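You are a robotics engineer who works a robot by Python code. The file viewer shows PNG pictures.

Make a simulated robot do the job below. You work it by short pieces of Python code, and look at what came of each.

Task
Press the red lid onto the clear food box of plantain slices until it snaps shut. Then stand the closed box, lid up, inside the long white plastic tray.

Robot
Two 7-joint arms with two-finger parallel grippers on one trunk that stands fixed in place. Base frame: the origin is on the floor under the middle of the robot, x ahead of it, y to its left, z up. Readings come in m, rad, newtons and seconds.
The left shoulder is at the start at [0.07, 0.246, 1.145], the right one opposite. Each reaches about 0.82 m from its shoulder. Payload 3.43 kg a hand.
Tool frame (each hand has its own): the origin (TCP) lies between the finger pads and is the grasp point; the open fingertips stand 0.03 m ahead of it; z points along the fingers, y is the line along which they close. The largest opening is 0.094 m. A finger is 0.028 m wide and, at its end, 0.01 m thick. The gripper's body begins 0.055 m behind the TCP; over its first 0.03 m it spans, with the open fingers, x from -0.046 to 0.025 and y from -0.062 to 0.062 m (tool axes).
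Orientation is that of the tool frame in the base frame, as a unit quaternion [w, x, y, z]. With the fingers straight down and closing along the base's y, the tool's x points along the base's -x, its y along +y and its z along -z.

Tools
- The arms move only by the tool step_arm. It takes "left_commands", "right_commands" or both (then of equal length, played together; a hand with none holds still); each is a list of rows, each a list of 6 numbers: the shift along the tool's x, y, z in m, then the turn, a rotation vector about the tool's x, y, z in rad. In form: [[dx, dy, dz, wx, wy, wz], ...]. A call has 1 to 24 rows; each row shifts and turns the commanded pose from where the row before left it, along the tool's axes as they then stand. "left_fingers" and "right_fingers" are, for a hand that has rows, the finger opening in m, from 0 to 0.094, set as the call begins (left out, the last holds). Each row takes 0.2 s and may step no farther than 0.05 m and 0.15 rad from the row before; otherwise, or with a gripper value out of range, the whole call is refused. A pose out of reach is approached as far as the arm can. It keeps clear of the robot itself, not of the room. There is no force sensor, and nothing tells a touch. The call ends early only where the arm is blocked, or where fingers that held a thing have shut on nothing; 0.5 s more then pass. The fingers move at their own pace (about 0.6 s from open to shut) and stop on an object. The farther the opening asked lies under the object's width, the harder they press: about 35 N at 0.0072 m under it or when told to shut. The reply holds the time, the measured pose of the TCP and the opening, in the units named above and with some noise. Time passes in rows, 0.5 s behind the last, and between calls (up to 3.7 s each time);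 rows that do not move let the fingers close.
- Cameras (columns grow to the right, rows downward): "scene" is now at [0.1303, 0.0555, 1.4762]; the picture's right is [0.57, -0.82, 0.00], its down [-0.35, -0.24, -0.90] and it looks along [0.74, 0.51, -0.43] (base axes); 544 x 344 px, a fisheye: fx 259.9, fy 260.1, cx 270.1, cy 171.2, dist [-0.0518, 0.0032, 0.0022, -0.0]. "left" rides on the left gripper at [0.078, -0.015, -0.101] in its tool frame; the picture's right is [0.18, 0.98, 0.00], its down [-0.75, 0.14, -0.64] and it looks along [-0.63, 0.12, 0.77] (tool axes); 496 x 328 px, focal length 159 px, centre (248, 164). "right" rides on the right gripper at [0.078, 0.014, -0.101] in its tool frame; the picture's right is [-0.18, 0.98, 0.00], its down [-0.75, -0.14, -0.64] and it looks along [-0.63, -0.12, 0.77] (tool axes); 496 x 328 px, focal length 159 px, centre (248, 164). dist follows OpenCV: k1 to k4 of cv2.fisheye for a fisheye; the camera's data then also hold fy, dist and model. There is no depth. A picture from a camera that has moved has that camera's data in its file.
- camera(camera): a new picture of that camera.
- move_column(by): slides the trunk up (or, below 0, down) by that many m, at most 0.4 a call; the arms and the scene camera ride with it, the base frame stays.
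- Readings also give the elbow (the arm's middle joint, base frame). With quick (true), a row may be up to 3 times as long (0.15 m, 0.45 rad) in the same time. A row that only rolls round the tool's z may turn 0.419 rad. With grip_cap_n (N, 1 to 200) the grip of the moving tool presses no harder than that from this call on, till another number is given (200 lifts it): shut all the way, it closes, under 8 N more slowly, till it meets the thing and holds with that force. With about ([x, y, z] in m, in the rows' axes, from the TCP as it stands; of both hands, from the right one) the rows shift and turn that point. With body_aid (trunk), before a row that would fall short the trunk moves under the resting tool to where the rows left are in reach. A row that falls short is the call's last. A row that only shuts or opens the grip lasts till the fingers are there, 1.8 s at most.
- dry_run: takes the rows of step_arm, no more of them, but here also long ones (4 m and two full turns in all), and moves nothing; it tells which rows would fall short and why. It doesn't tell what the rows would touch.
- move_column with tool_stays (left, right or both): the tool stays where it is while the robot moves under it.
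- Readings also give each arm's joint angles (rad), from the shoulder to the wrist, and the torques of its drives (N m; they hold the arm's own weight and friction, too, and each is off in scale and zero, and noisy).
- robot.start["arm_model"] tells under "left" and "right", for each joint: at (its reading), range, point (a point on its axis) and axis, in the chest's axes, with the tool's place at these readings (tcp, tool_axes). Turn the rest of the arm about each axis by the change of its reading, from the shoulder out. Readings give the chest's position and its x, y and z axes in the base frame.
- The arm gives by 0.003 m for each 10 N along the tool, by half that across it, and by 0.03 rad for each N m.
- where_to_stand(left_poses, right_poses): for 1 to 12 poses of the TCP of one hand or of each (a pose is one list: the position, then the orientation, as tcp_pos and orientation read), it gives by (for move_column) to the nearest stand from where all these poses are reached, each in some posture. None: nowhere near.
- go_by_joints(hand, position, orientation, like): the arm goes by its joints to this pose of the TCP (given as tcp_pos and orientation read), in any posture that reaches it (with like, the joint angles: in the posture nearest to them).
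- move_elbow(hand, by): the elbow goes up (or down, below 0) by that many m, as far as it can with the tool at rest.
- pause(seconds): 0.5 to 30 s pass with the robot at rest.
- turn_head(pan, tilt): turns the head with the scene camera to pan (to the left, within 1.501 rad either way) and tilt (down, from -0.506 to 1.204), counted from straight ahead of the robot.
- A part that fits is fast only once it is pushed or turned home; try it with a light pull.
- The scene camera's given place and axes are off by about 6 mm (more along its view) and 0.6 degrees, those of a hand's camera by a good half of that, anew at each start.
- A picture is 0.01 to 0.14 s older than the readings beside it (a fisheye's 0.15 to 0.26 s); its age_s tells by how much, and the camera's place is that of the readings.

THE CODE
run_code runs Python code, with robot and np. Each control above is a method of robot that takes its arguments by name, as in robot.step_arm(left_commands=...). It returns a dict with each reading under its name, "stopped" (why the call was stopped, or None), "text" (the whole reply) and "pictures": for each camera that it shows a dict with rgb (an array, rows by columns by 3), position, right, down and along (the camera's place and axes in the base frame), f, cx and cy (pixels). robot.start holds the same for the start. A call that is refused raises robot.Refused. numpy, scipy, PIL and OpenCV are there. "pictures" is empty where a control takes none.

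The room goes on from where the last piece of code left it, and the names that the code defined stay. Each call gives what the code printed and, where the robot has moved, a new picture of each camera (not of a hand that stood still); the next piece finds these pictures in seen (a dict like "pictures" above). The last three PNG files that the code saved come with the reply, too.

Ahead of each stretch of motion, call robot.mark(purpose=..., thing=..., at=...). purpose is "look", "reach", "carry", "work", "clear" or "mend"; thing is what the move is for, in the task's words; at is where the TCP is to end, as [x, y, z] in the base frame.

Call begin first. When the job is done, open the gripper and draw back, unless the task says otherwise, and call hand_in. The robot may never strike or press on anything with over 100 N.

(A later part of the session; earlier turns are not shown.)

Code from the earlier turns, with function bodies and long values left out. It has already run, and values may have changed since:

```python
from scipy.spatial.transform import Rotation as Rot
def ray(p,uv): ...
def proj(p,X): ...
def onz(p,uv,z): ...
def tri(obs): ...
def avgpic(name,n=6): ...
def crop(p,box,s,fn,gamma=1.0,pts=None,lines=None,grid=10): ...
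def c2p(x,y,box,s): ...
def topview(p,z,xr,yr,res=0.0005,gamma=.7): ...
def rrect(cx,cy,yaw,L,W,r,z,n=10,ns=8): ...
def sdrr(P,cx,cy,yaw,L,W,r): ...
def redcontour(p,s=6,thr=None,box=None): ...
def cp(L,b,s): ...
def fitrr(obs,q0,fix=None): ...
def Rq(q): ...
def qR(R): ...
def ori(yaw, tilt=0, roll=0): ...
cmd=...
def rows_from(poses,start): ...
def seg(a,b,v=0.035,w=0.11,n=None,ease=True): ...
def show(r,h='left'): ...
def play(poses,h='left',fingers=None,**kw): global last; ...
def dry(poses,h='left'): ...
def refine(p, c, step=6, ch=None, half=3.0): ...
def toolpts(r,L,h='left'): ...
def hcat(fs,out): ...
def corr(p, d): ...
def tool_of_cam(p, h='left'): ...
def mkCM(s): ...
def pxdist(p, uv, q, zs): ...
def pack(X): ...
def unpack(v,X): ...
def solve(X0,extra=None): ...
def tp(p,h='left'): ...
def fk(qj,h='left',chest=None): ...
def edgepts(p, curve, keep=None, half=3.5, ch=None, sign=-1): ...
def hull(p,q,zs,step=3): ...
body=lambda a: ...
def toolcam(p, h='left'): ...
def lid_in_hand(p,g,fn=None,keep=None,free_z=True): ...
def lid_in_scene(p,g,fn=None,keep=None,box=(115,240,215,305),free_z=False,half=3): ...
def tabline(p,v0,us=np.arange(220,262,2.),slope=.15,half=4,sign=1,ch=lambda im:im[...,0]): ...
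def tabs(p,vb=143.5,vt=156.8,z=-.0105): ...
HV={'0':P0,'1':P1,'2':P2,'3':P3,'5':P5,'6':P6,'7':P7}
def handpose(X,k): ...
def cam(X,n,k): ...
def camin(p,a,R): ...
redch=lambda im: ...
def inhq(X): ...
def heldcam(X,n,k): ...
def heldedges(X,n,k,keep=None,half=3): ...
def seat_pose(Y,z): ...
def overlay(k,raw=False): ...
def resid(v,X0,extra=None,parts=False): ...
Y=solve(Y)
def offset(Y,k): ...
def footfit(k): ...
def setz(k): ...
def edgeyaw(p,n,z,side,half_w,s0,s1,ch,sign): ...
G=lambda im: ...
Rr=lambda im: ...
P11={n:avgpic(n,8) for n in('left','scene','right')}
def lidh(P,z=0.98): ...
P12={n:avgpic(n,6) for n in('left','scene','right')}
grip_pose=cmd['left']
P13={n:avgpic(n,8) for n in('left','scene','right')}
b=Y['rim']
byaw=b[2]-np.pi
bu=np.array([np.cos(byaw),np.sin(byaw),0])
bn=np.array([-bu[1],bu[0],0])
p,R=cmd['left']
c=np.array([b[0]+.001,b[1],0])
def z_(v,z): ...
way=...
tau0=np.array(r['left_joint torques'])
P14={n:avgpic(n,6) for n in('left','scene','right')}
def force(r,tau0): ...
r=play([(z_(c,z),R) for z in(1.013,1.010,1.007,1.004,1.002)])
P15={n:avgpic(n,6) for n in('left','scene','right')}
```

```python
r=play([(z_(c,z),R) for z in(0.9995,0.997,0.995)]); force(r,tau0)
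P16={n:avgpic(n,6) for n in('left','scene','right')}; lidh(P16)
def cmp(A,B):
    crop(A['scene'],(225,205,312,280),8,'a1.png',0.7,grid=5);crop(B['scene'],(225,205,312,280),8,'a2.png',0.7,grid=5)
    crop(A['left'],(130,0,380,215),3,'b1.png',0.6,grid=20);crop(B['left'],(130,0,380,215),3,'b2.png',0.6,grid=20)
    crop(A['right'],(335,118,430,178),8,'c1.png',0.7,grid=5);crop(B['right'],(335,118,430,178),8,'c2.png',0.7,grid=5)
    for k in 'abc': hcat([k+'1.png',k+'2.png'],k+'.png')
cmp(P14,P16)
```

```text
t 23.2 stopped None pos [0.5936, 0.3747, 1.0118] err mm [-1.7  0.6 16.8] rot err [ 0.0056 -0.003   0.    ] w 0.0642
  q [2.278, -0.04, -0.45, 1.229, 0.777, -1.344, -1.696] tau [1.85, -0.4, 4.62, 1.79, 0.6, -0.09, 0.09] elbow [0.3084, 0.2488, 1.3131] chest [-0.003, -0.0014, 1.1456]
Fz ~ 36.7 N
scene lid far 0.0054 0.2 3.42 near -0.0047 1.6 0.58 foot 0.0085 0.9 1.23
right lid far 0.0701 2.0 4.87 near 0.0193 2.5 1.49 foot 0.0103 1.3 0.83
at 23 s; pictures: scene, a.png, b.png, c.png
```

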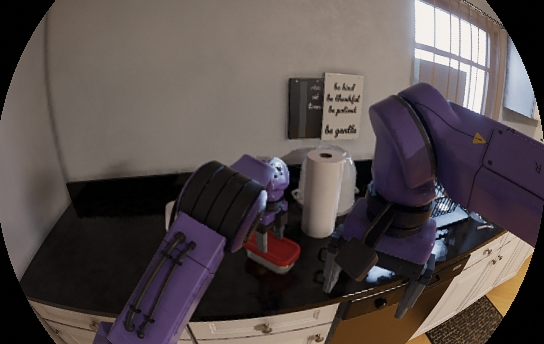

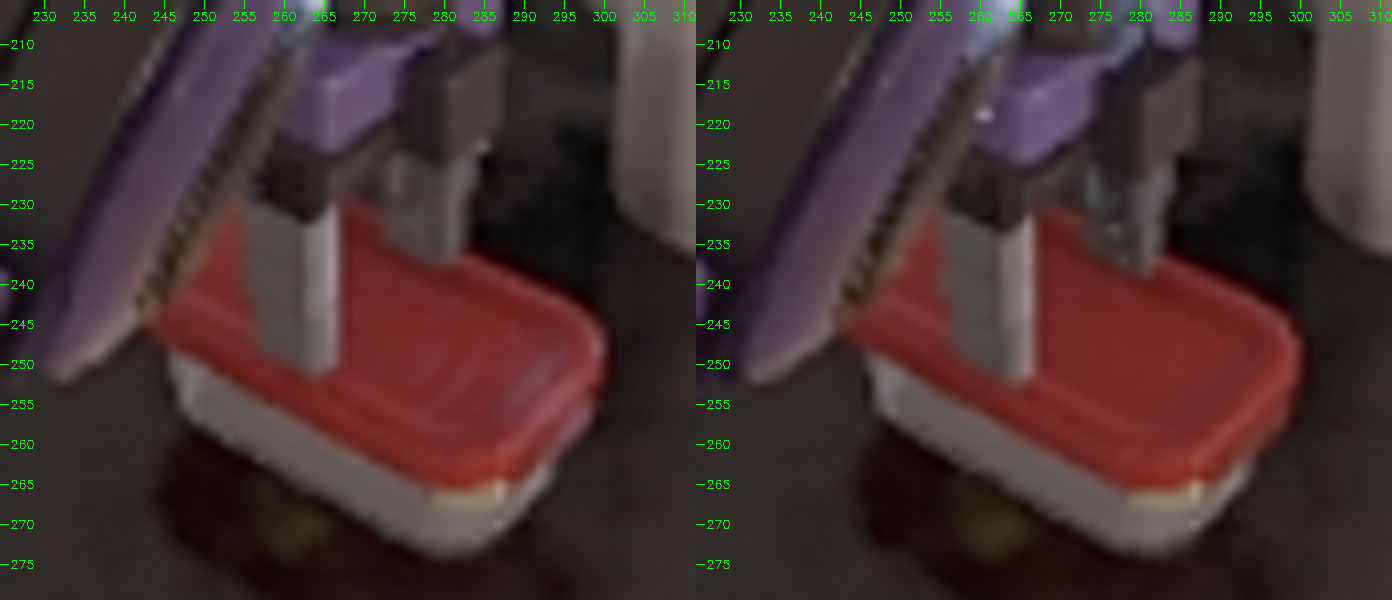

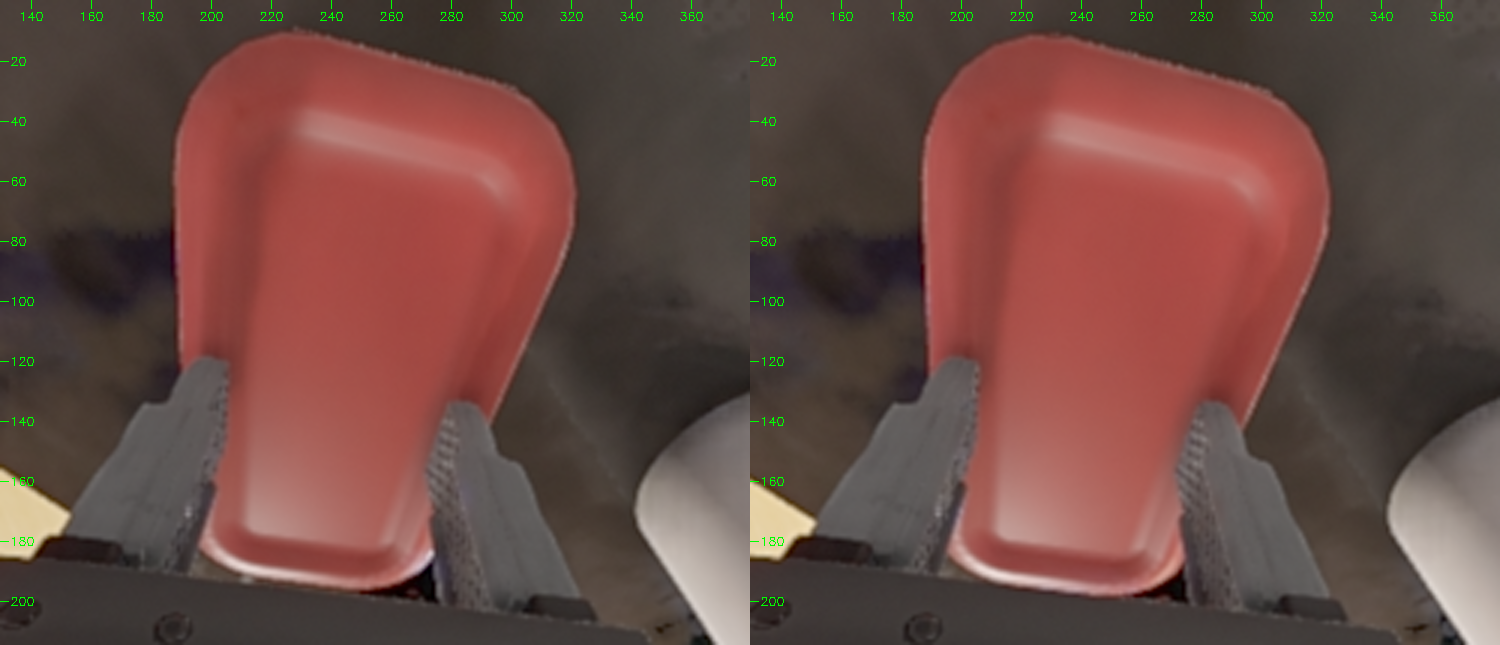

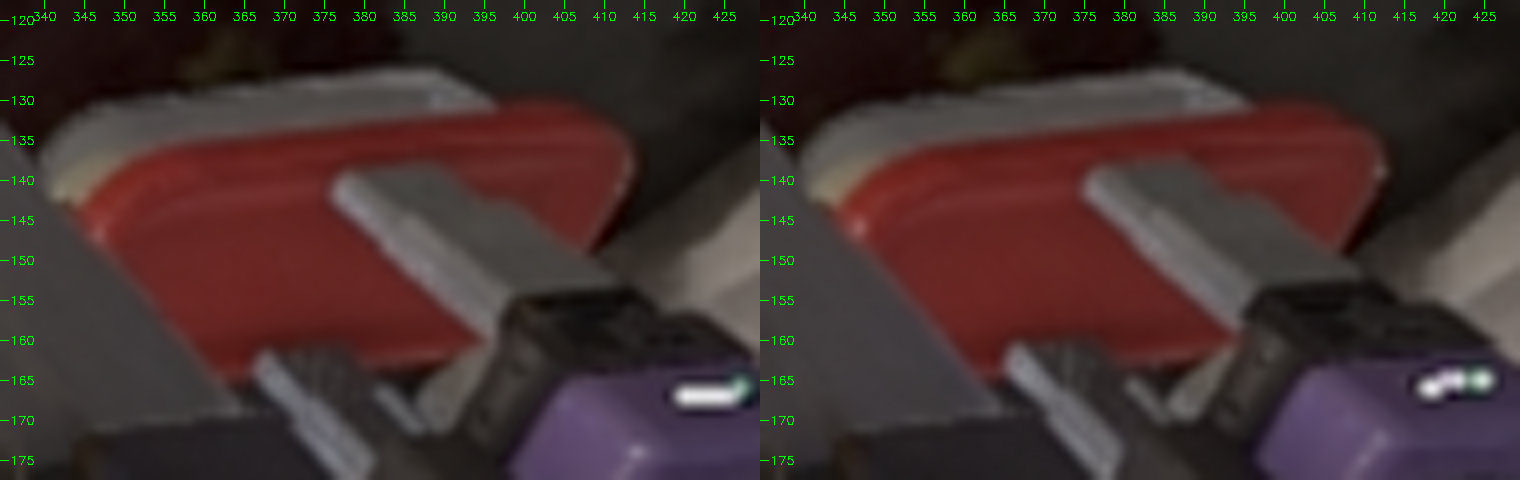

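```python
tq=Y['tray']; tc=np.array([tq[0],tq[1],0]); tt_=np.array([np.cos(tq[2]),np.sin(tq[2]),0]); tn=np.array([-tt_[1],tt_[0],0])
tfoot=[(cam(Y,'left','1'),cp([(88,390),(130,298),(178,190),(215,145),(270,110),(340,95),(500,96),(700,101),(860,105)],(315,110),7)),
       (cam(Y,'scene','1'),cp([(190,672),(240,688),(400,668),(700,615),(1000,558),(1180,522),(1230,505)],(155,178),11))]
print('tray foot',fitrr(tfoot,[*tq[:3],.36,.18,.02,.916],fix={0:tq[0],1:tq[1],2:tq[2],6:.9165}))
for z in(.916,.919,.922): print(z,'floor far edge',np.round((onz(cam(Y,'left','1'),cp([(885,205),(700,410),(500,628)],(315,110),7),z)-tc)@tn,4))
TAU=np.radians(15); end=np.array([b[0],b[1],0])-0.0858*bu
Rg=ori(byaw,TAU); g_pre=z_(end-0.0166*bu,0.985); g_fin=z_(end-0.0116*bu,0.985)
al=np.radians(32); hd=tq[2]+al; hv=np.array([np.cos(hd),np.sin(hd),0]); bc=tc-0.05*tt_+0.007*tn
place=z_(bc-0.0974*hv,0.988); Rp=ori(hd,TAU); print(g_fin,place,bc)
ps_=[(z_(c,1.03),R),(z_(g_pre,1.03),Rg),(g_fin,Rg),(g_fin+[0,0,.075],Rg),(place+[0,0,.072],Rp),(place,Rp),(place+0.006*tn+[0,0,.072],Rp)]
d=robot.dry_run(left_commands=rows_from(ps_,cmd['left'])); print(d['text'])
for p_,R_ in ps_: print(np.round(np.linalg.norm(p_-0.19*R_.apply([0,0,1])-[0.071,0.246,1.145]),3),end=' ')
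```

```text
tray foot (array([ 0.64828361,  0.65603111, -0.63137408,  0.35966931,  0.17625401,  0.02802874,  0.9165    ]), np.float64(0.0010497698795727242))
0.916 floor far edge [0.104  0.1047 0.1045]
0.919 floor far edge [0.0996 0.1003 0.1002]
0.922 floor far edge [0.0953 0.096  0.0959]
[0.60042277 0.47134544 0.985     ] [0.51491301 0.69828549 0.988     ] [0.61205453 0.69119436 0.        ]
every row is in reach
0.545 0.606 0.6 0.607 0.611 0.604 0.617
at 23 s; pictures: scene
```

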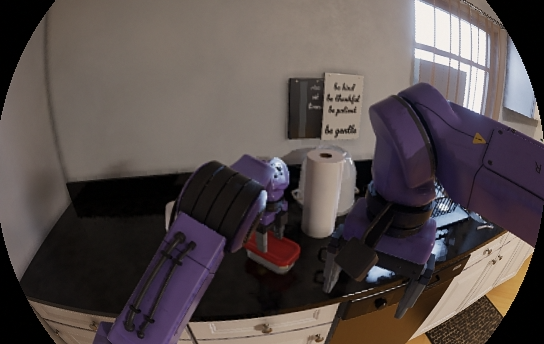

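```python
robot.mark(purpose='reach',thing='closed food box',at=[float(v) for v in g_fin])
R0=cmd['left'][1]; rv=(R0.inv()*Rg).as_rotvec(); Ri=lambda t:R0*Rot.from_rotvec(rv*t)
way=[(z_(c,1.004),0),(z_(c,1.016),0),(z_(c-0.004*bu,1.028),0.05),(z_(c-0.028*bu,1.034),.25),(z_(c-0.058*bu,1.035),.5),(z_(c-0.088*bu,1.033),.75),(z_(g_pre-0.008*bu,1.024),.95),(z_(g_pre-0.007*bu,1.008),1),(z_(g_pre-0.003*bu,0.994),1),(g_pre,1)]
r=play([(w,Ri(t)) for w,t in way])
P17={n:avgpic(n,8) for n in('left','scene','right')}; lidh(P17); tp(P17['left'])
HV['17']=P17; Y['v17']=np.zeros(6); pl=cam(Y,'left','17'); L=Y['lid']
crop(P17['left'],(180,90,300,205),10,'a.png',0.6,lines=[proj(pl,rrect(*b[:3],*L[3:6],z)) for z in(.982,.9676)]+[proj(pl,rrect(*b[:3],*Y['foot']))])
crop(P17['scene'],(225,210,312,280),14,'b.png',0.7,grid=5)
crop(P17['right'],(335,118,430,178),14,'c.png',0.7,grid=5)
```

```text
t 25.7 stopped None pos [0.6, 0.4759, 0.9833] err mm [-0.7 -0.4 -1.7] rot err [ 0.0021 -0.004   0.0005] w 0.0642
  q [2.051, 0.375, -0.349, 0.77, 0.885, -1.684, -1.712] tau [24.79, -3.86, -1.23, -5.2, 0.12, 0.04, -0.04] elbow [0.3191, 0.3607, 1.2435] chest [0.0004, 0.0006, 1.145]
scene lid far -0.009 1.4 0.49 near -0.0069 2.0 0.57 foot 0.0195 1.2 0.9
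right lid far -0.0071 1.8 0.41 near 0.0114 1.5 1.32 foot -0.001 -0.1 0.65
tool [0.6    0.4768 0.9836] err mm [-0.8  0.4 -1.4] rot [-0.0005 -0.0035  0.0025]
at 26 s; pictures: scene, right, left, a.png, b.png, c.png
```

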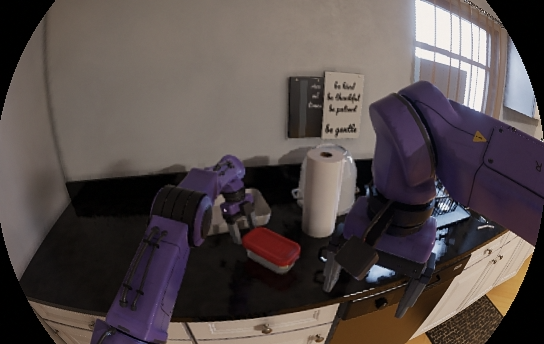

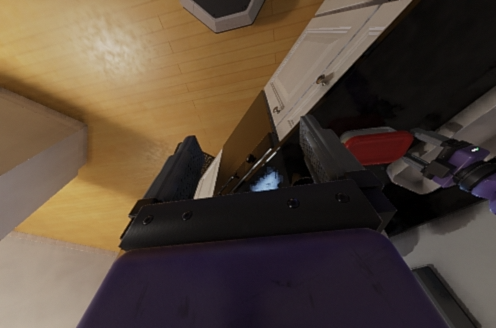

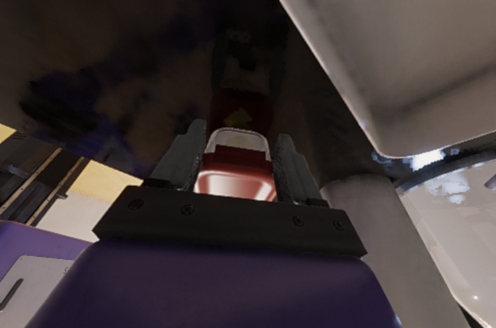

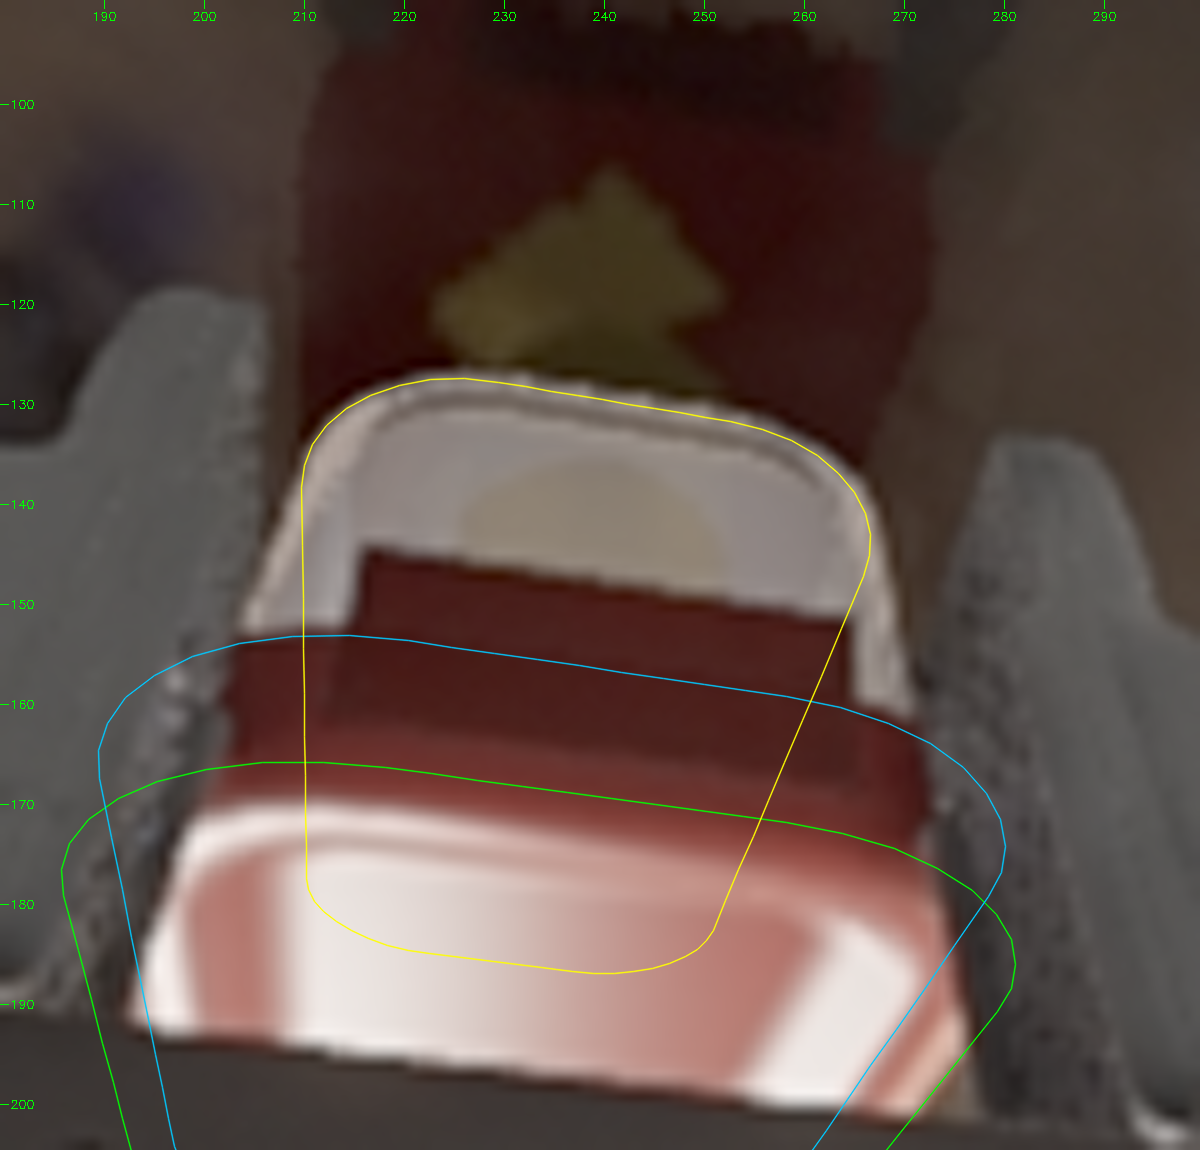

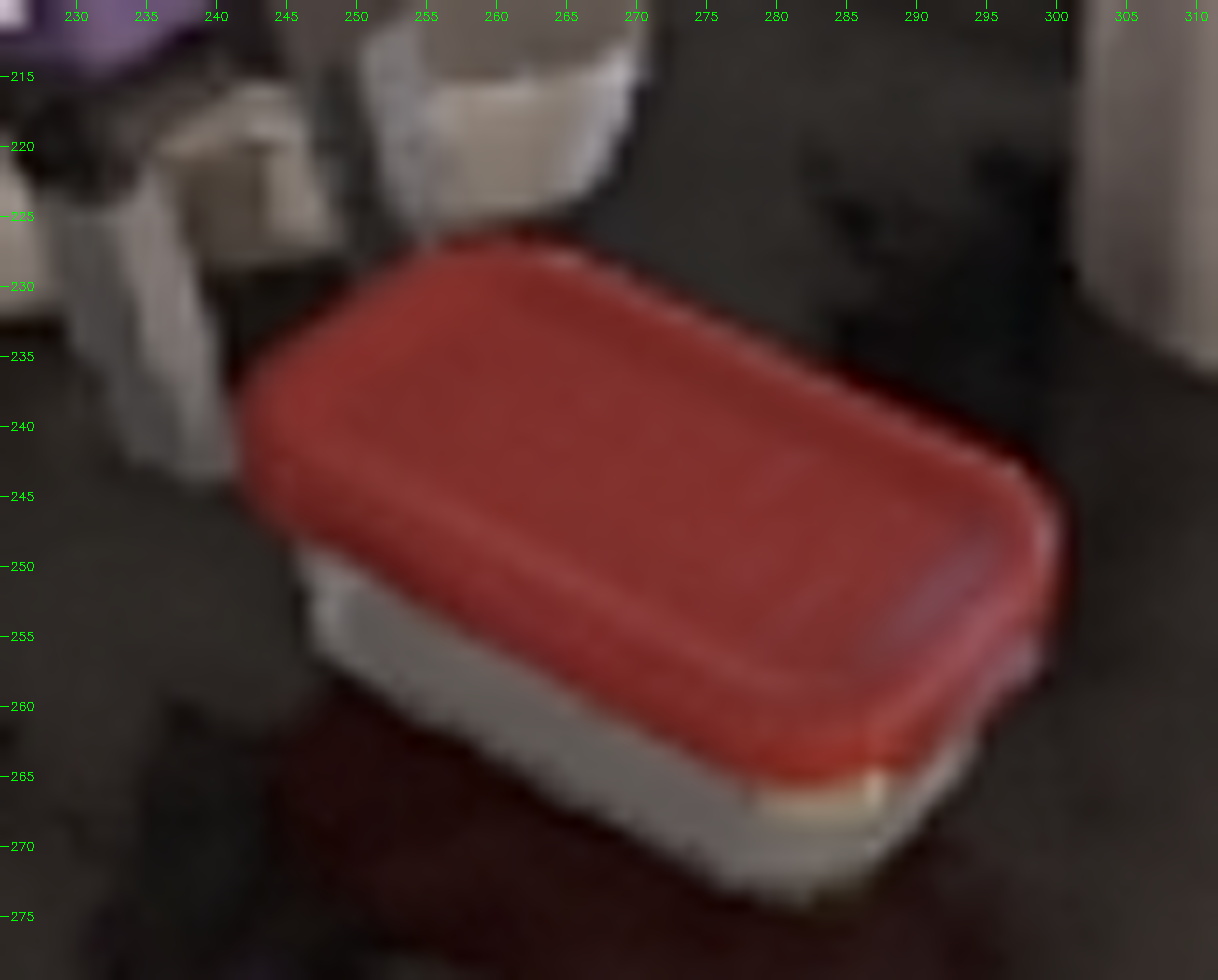

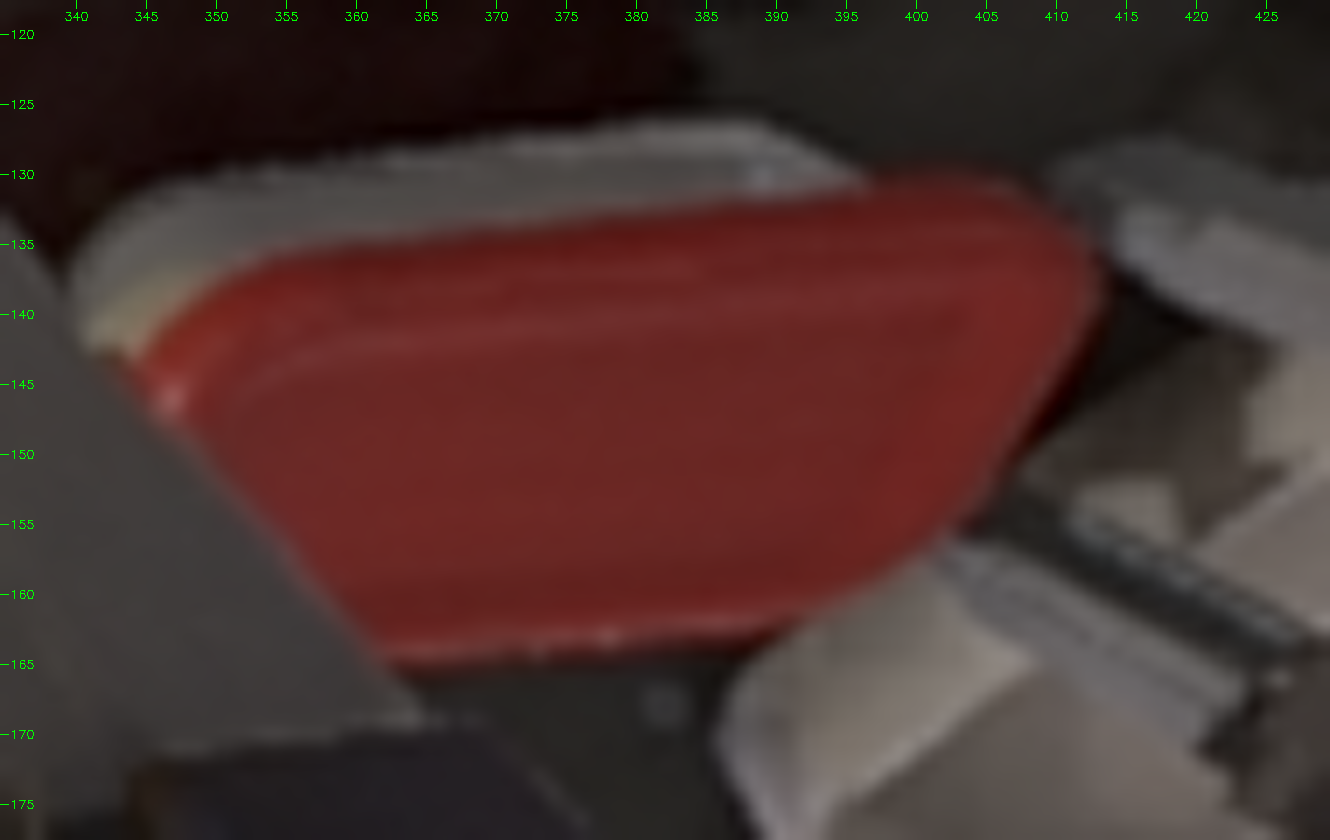

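```python
g_fin=cmd['left'][0]+0.005*bu+0.001*bn
r=play([(g_fin,Rg)])
r=play([cmd['left']],fingers=0.0,grip_cap_n=40)
P18={n:avgpic(n,6) for n in('left','scene','right')}; lidh(P18); tau1=np.array(r['left_joint torques'])
if 0.044<r['left_width']<0.053:
    robot.mark(purpose='work',thing='red lid',at=[float(v) for v in g_fin+[0,0,.012]])
    r=play([(g_fin+[0,0,z],Rg) for z in(.003,.007,.012)])
P19={n:avgpic(n,6) for n in('left','scene','right')}
def cmp(A,B,bs=(225,205,312,280),br=(335,118,430,178)):
    crop(A['scene'],bs,8,'a1.png',0.7,grid=5);crop(B['scene'],bs,8,'a2.png',0.7,grid=5)
    crop(A['left'],(185,100,295,205),7,'b1.png',0.6);crop(B['left'],(185,100,295,205),7,'b2.png',0.6)
    crop(A['right'],br,8,'c1.png',0.7,grid=5);crop(B['right'],br,8,'c2.png',0.7,grid=5)
    for k in 'abc': hcat([k+'1.png',k+'2.png'],k+'.png')
cmp(P18,P19)
```

```text
t 26.4 stopped None pos [0.6011, 0.4706, 0.9836] err mm [-0.3 -0.7 -1.4] rot err [ 0.0034 -0.0054  0.0007] w 0.0642
  q [2.059, 0.363, -0.349, 0.784, 0.881, -1.676, -1.71] tau [24.72, -3.83, -0.55, -5.13, 0.18, 0.06, 0.05] elbow [0.3205, 0.3602, 1.2451] chest [0.0004, 0.0002, 1.145]
t 27.4 stopped None pos [0.6017, 0.4687, 0.9831] err mm [ 0.3 -2.6 -1.9] rot err [ 0.0006 -0.0057 -0.0021] w 0.0487
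  q [2.058, 0.367, -0.346, 0.78, 0.883, -1.676, -1.71] tau [23.71, -3.3, -0.64, -5.59, 0.19, 0.08, 0.06] elbow [0.3186, 0.3579, 1.2431] chest [0.0003, 0.0006, 1.145]
scene lid far 0.0018 1.0 0.47 near -0.0085 1.7 0.7 foot 0.0001 0.7 0.87
right lid far -0.0187 1.4 0.47 near 0.0178 1.1 1.55 foot -0.005 -0.1 0.69
t 28.5 stopped None pos [0.5992, 0.4714, 0.9969] err mm [-2.2  0.1 -0.1] rot err [ 0.0065  0.0029 -0.0004] w 0.0487
  q [2.08, 0.365, -0.347, 0.778, 0.878, -1.709, -1.682] tau [24.49, -3.41, 0.01, -5.7, 0.42, -0.09, 0.05] elbow [0.3165, 0.3586, 1.2506] chest [0.0006, 0.0007, 1.145]
at 29 s; pictures: scene, left, a.png, b.png, c.png
```

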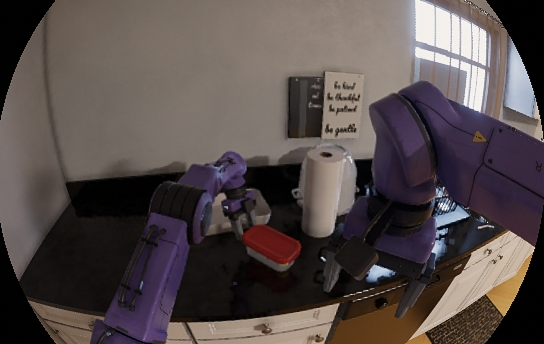

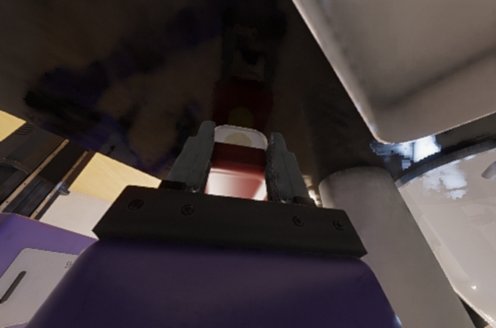

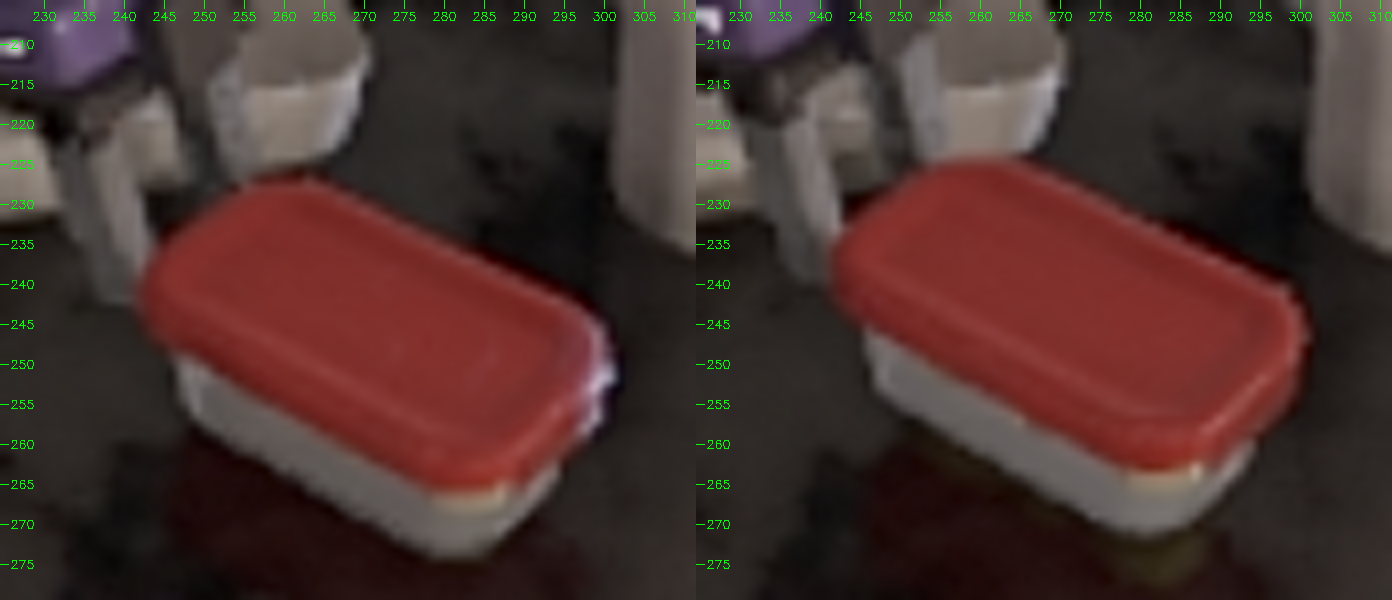

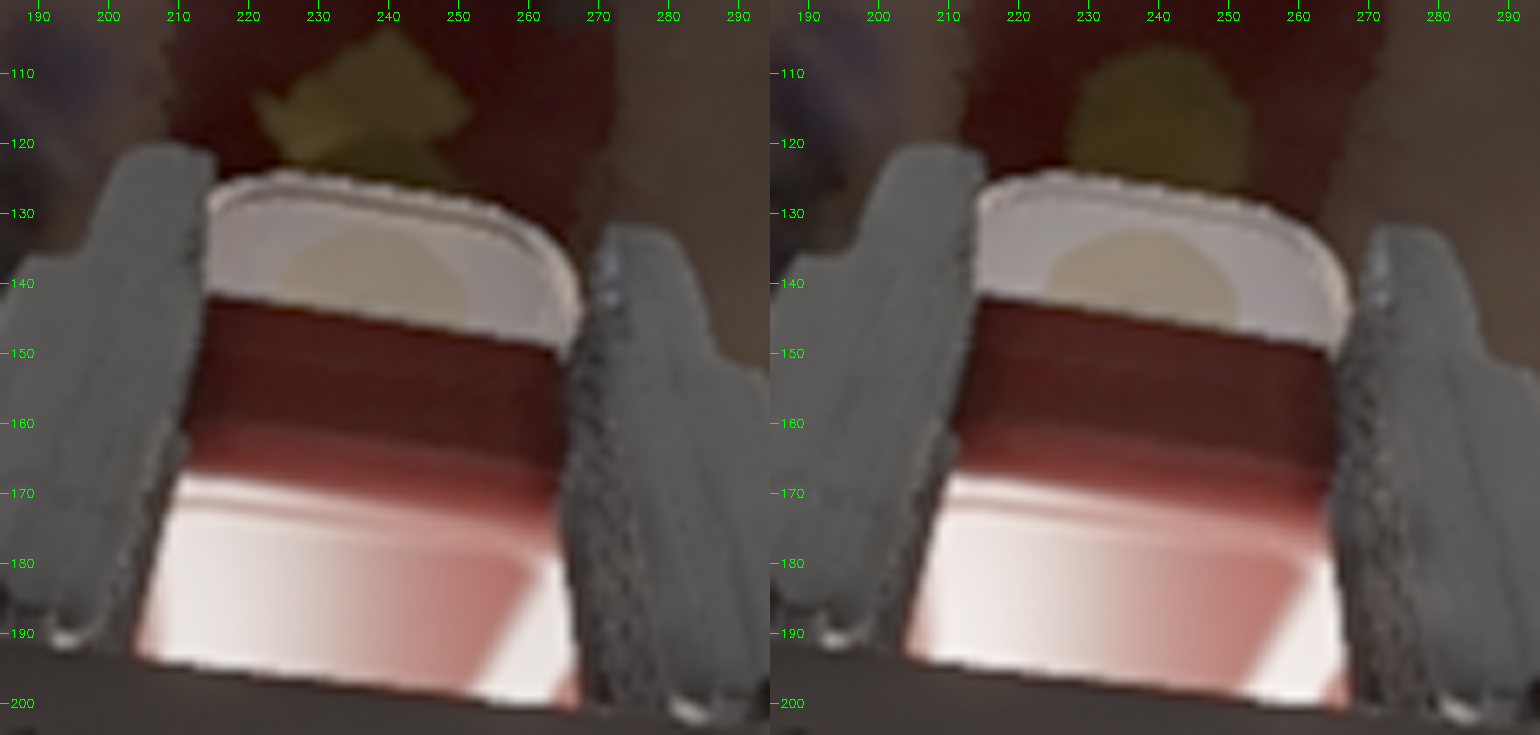

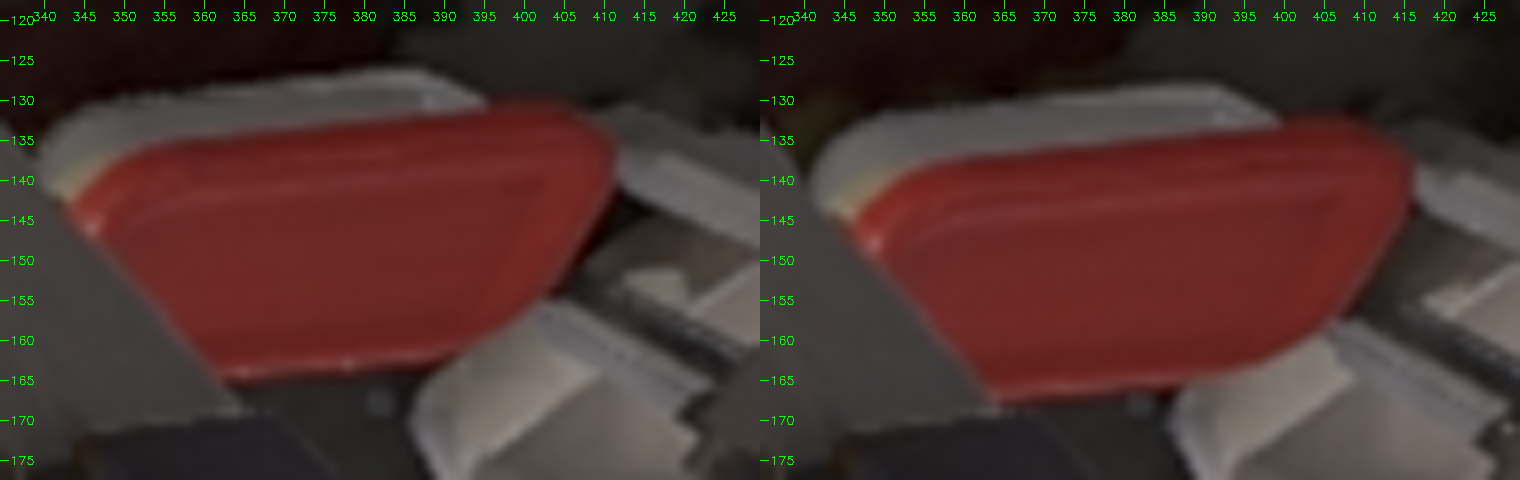

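```python
robot.mark(purpose='carry',thing='closed food box',at=[float(v) for v in place])
p0=cmd['left'][0]
path=[(z_(p0,1.008),Rg),(z_(p0,1.026),Rg),(z_(p0-[0.002,0,0],1.044),Rg)]
n=16; ts=np.arange(1,n+1)/n; ts=0.45*ts+0.55*(3*ts**2-2*ts**3)
for i,t in enumerate(ts):
    path.append((z_((p0-[0.002,0,0])*(1-t)+place*t,[1.056,1.061][i] if i<2 else (1.062 if i<n-2 else [1.060,1.056][i-n+2])),ori(byaw+(hd-byaw)*t,TAU)))
print([round(float(np.linalg.norm(p_-0.19*R_.apply([0,0,1])-[0.071,0.246,1.145])),3) for p_,R_ in path])
d=dry(path)
if 'every row is in reach' in d['text']:
    r=play(path)
    P20={n:avgpic(n,8) for n in('left','scene','right')}; tp(P20['left']); HV['20']=P20; Y['v20']=np.zeros(6)
    tq=Y['tray']; tf=[*tq[:3],.3597,.1763,.028,.9165]
    pl=cam(Y,'left','20')
    def vis(p,W): return proj(p,W[(W-p['position'])@p['along']>0.02])
    crop(P20['left'],(0,0,496,260),3,'a.png',0.7,grid=20,lines=[vis(pl,rrect(*tq)),vis(pl,rrect(*tf))])
    crop(P20['scene'],(150,150,300,260),9,'b.png',0.7)
    crop(P20['right'],(370,90,496,230),8,'c.png',0.7)
```

```text
[0.602, 0.603, 0.604, 0.604, 0.604, 0.602, 0.601, 0.599, 0.598, 0.598, 0.598, 0.598, 0.599, 0.601, 0.603, 0.605, 0.607, 0.609, 0.61]
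every row is in reach
t 33.0 stopped None pos [0.5157, 0.6977, 1.0551] err mm [ 0.8 -0.6 -0.9] rot err [-0.0015  0.005  -0.0061] w 0.0487
  q [2.185, 0.641, -0.738, 0.641, 0.991, -1.562, -0.604] tau [19.41, -7.35, -1.32, -6.12, 0.48, 0.26, 0.07] elbow [0.2629, 0.4342, 1.2544] chest [-0.0005, 0.0007, 1.145]
tool [0.5171 0.6993 1.0549] err mm [ 2.2  1.  -1.1] rot [-0.0012  0.0026 -0.0038]
at 33 s; pictures: scene, left, a.png, b.png, c.png
```

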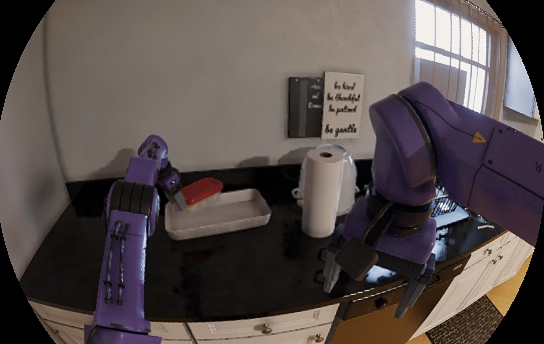

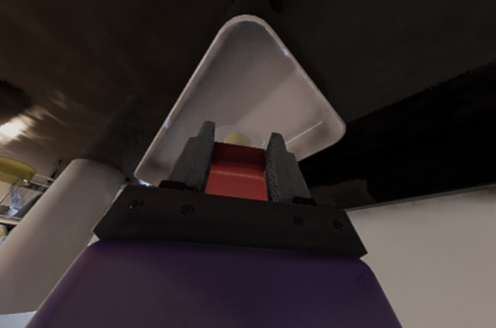

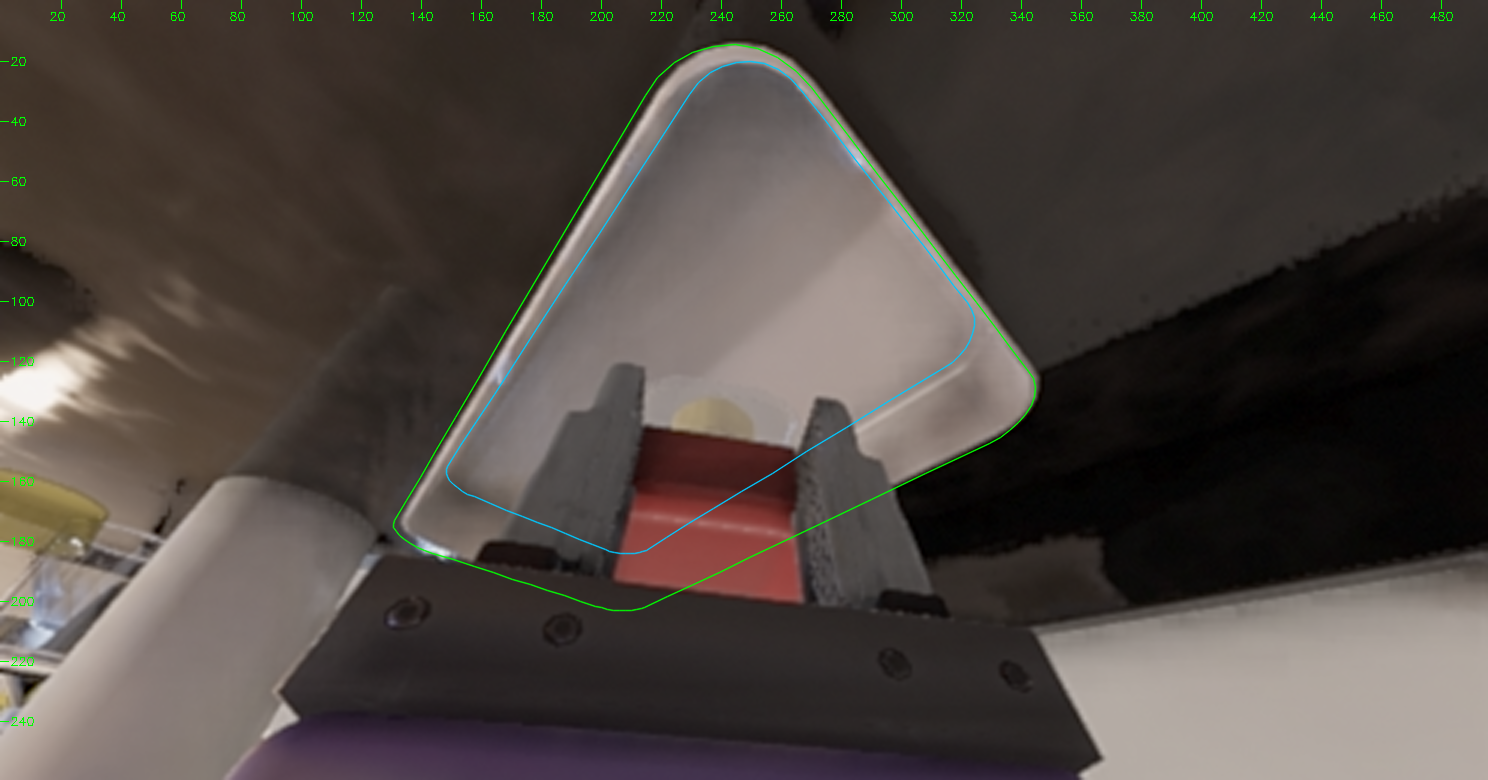

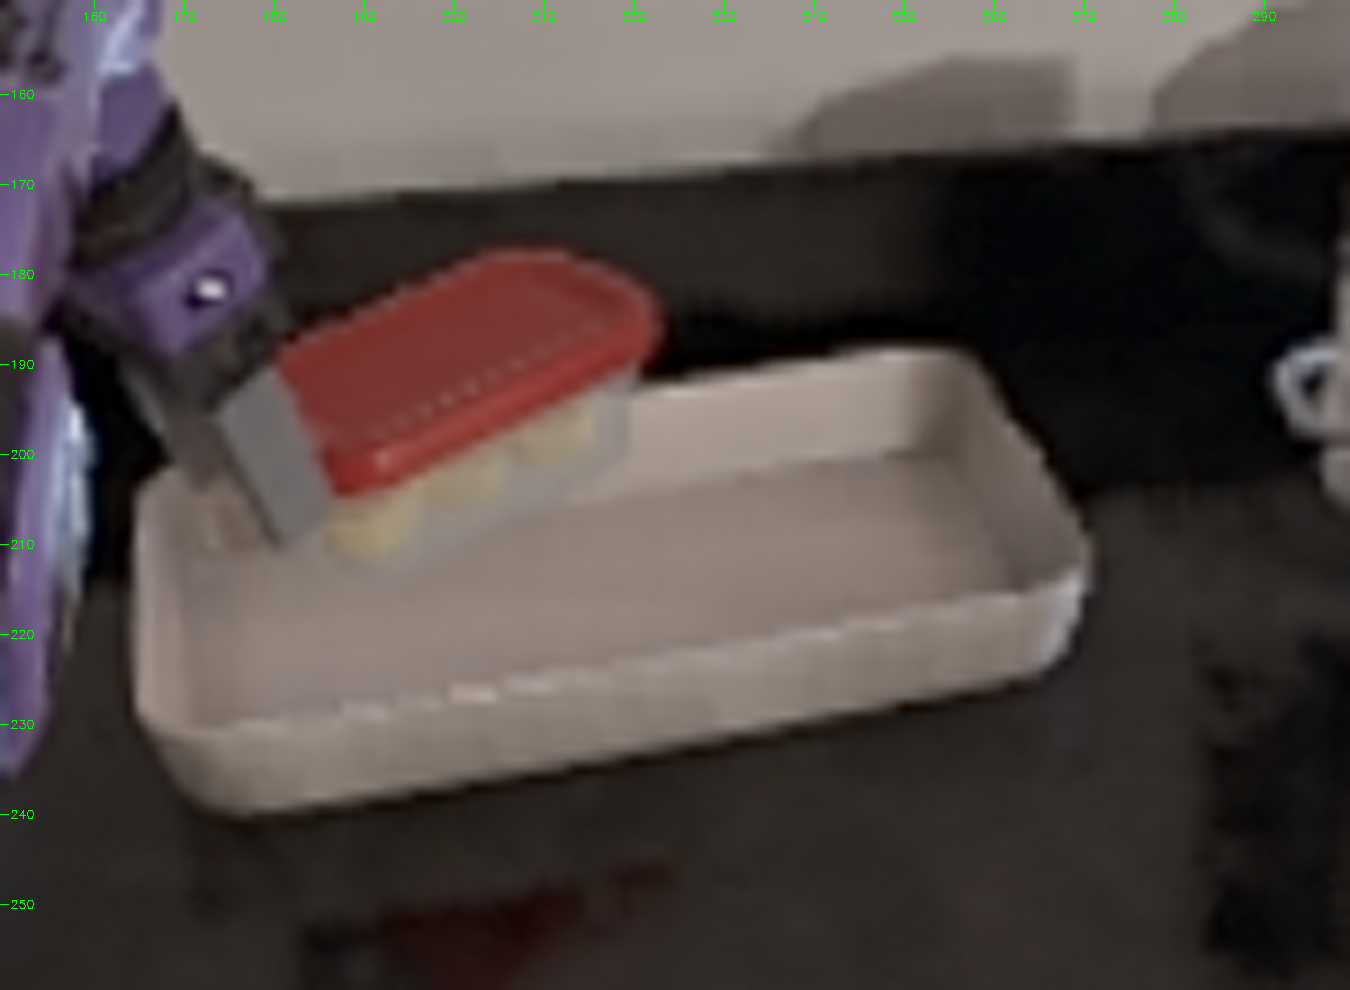

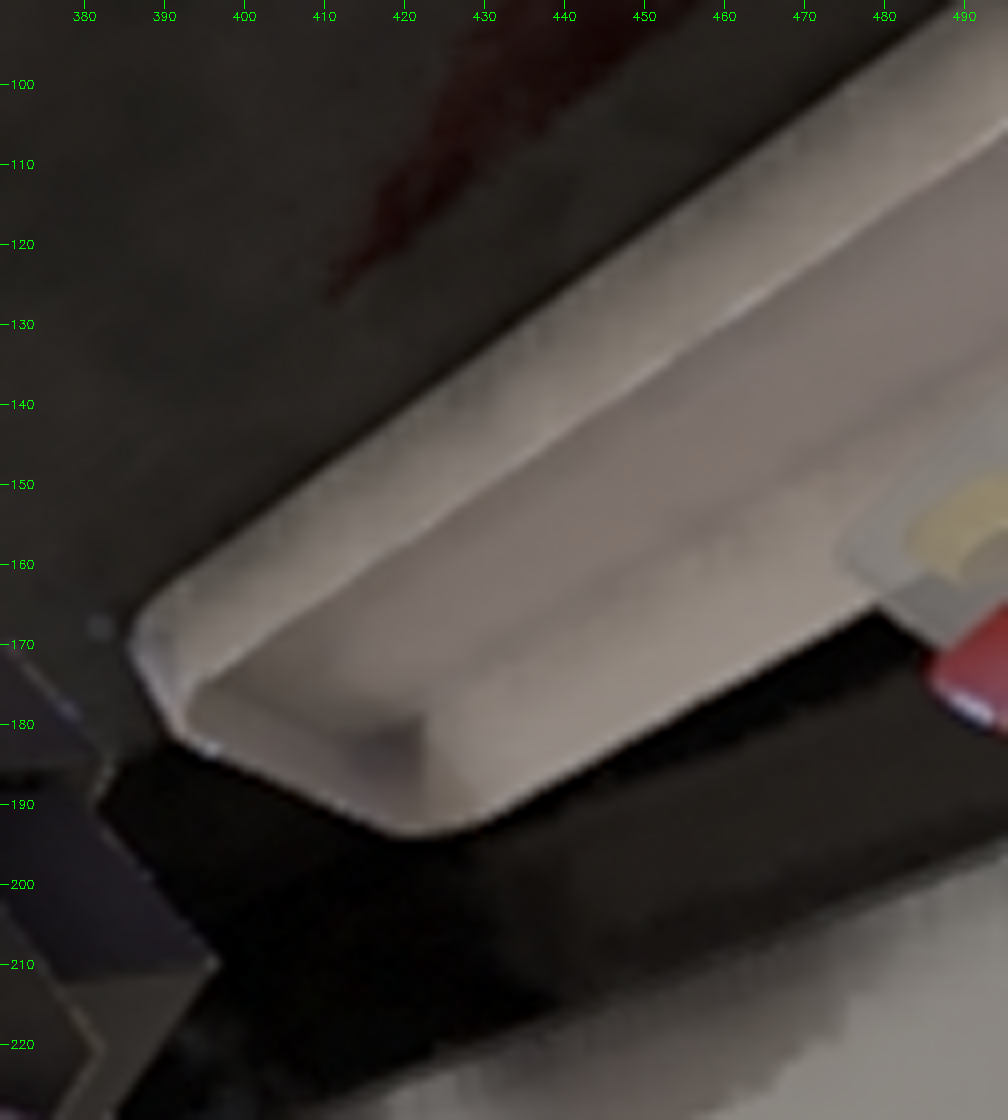

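```python
place2=place+0.002*tn; Rp=cmd['left'][1]
r=play([(z_(place2,z),Rp) for z in(1.048,1.034,1.018,1.005,0.997,0.992)]); tau2=np.array(r['left_joint torques'])
for z in(0.988,0.986,0.984):
    r=play([(z_(place2,z),Rp)]); force(r,tau2)
    if r['left_tcp_pos'][2]-z>0.0008 or (tau2[0]-r['left_joint torques'][0])>1.5: break
P21={n:avgpic(n,6) for n in('left','scene','right')}; tp(P21['left']); HV['21']=P21; Y['v21']=np.zeros(6); pl=cam(Y,'left','21')
crop(P21['left'],(0,0,496,260),3,'a.png',0.7,grid=20,lines=[vis(pl,rrect(*tq))])
crop(P21['scene'],(150,160,300,260),9,'b.png',0.7)
crop(P21['right'],(370,90,496,210),8,'c.png',0.7)
```

```text
t 35.1 stopped None pos [0.5156, 0.7009, 0.9909] err mm [-0.5  1.  -1.1] rot err [-0.0015  0.005  -0.0061] w 0.0487
  q [2.094, 0.658, -0.693, 0.705, 0.977, -1.407, -0.716] tau [19.93, -6.64, -2.09, -5.77, 0.4, 0.3, 0.01] elbow [0.268, 0.4383, 1.2334] chest [-0.0004, 0.0009, 1.145]
t 35.8 stopped None pos [0.5159, 0.6987, 0.988] err mm [-0.2 -1.2  0. ] rot err [-0.0013  0.003  -0.008 ] w 0.0487
  q [2.094, 0.656, -0.691, 0.717, 0.976, -1.393, -0.726] tau [19.09, -6.19, -1.89, -5.74, 0.4, 0.3, -0.01] elbow [0.268, 0.4383, 1.2334] chest [-0.0005, 0.0007, 1.145]
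Fz ~ 1.4 N
t 36.6 stopped None pos [0.5158, 0.6986, 0.9871] err mm [-0.3 -1.3  1.1] rot err [ 0.0046 -0.0074  0.0049] w 0.0487
  q [2.101, 0.648, -0.695, 0.74, 0.974, -1.365, -0.738] tau [17.46, -6.43, -1.88, -4.12, 0.15, -0.05, -0.03] elbow [0.2726, 0.4346, 1.2364] chest [0.0003, -0.0005, 1.1461]
Fz ~ 4.7 N
tool [0.5174 0.699  0.988 ] err mm [ 1.3 -0.9  2. ] rot [ 0.0024 -0.0093  0.0031]
at 37 s; pictures: scene, left, a.png, b.png, c.png
```

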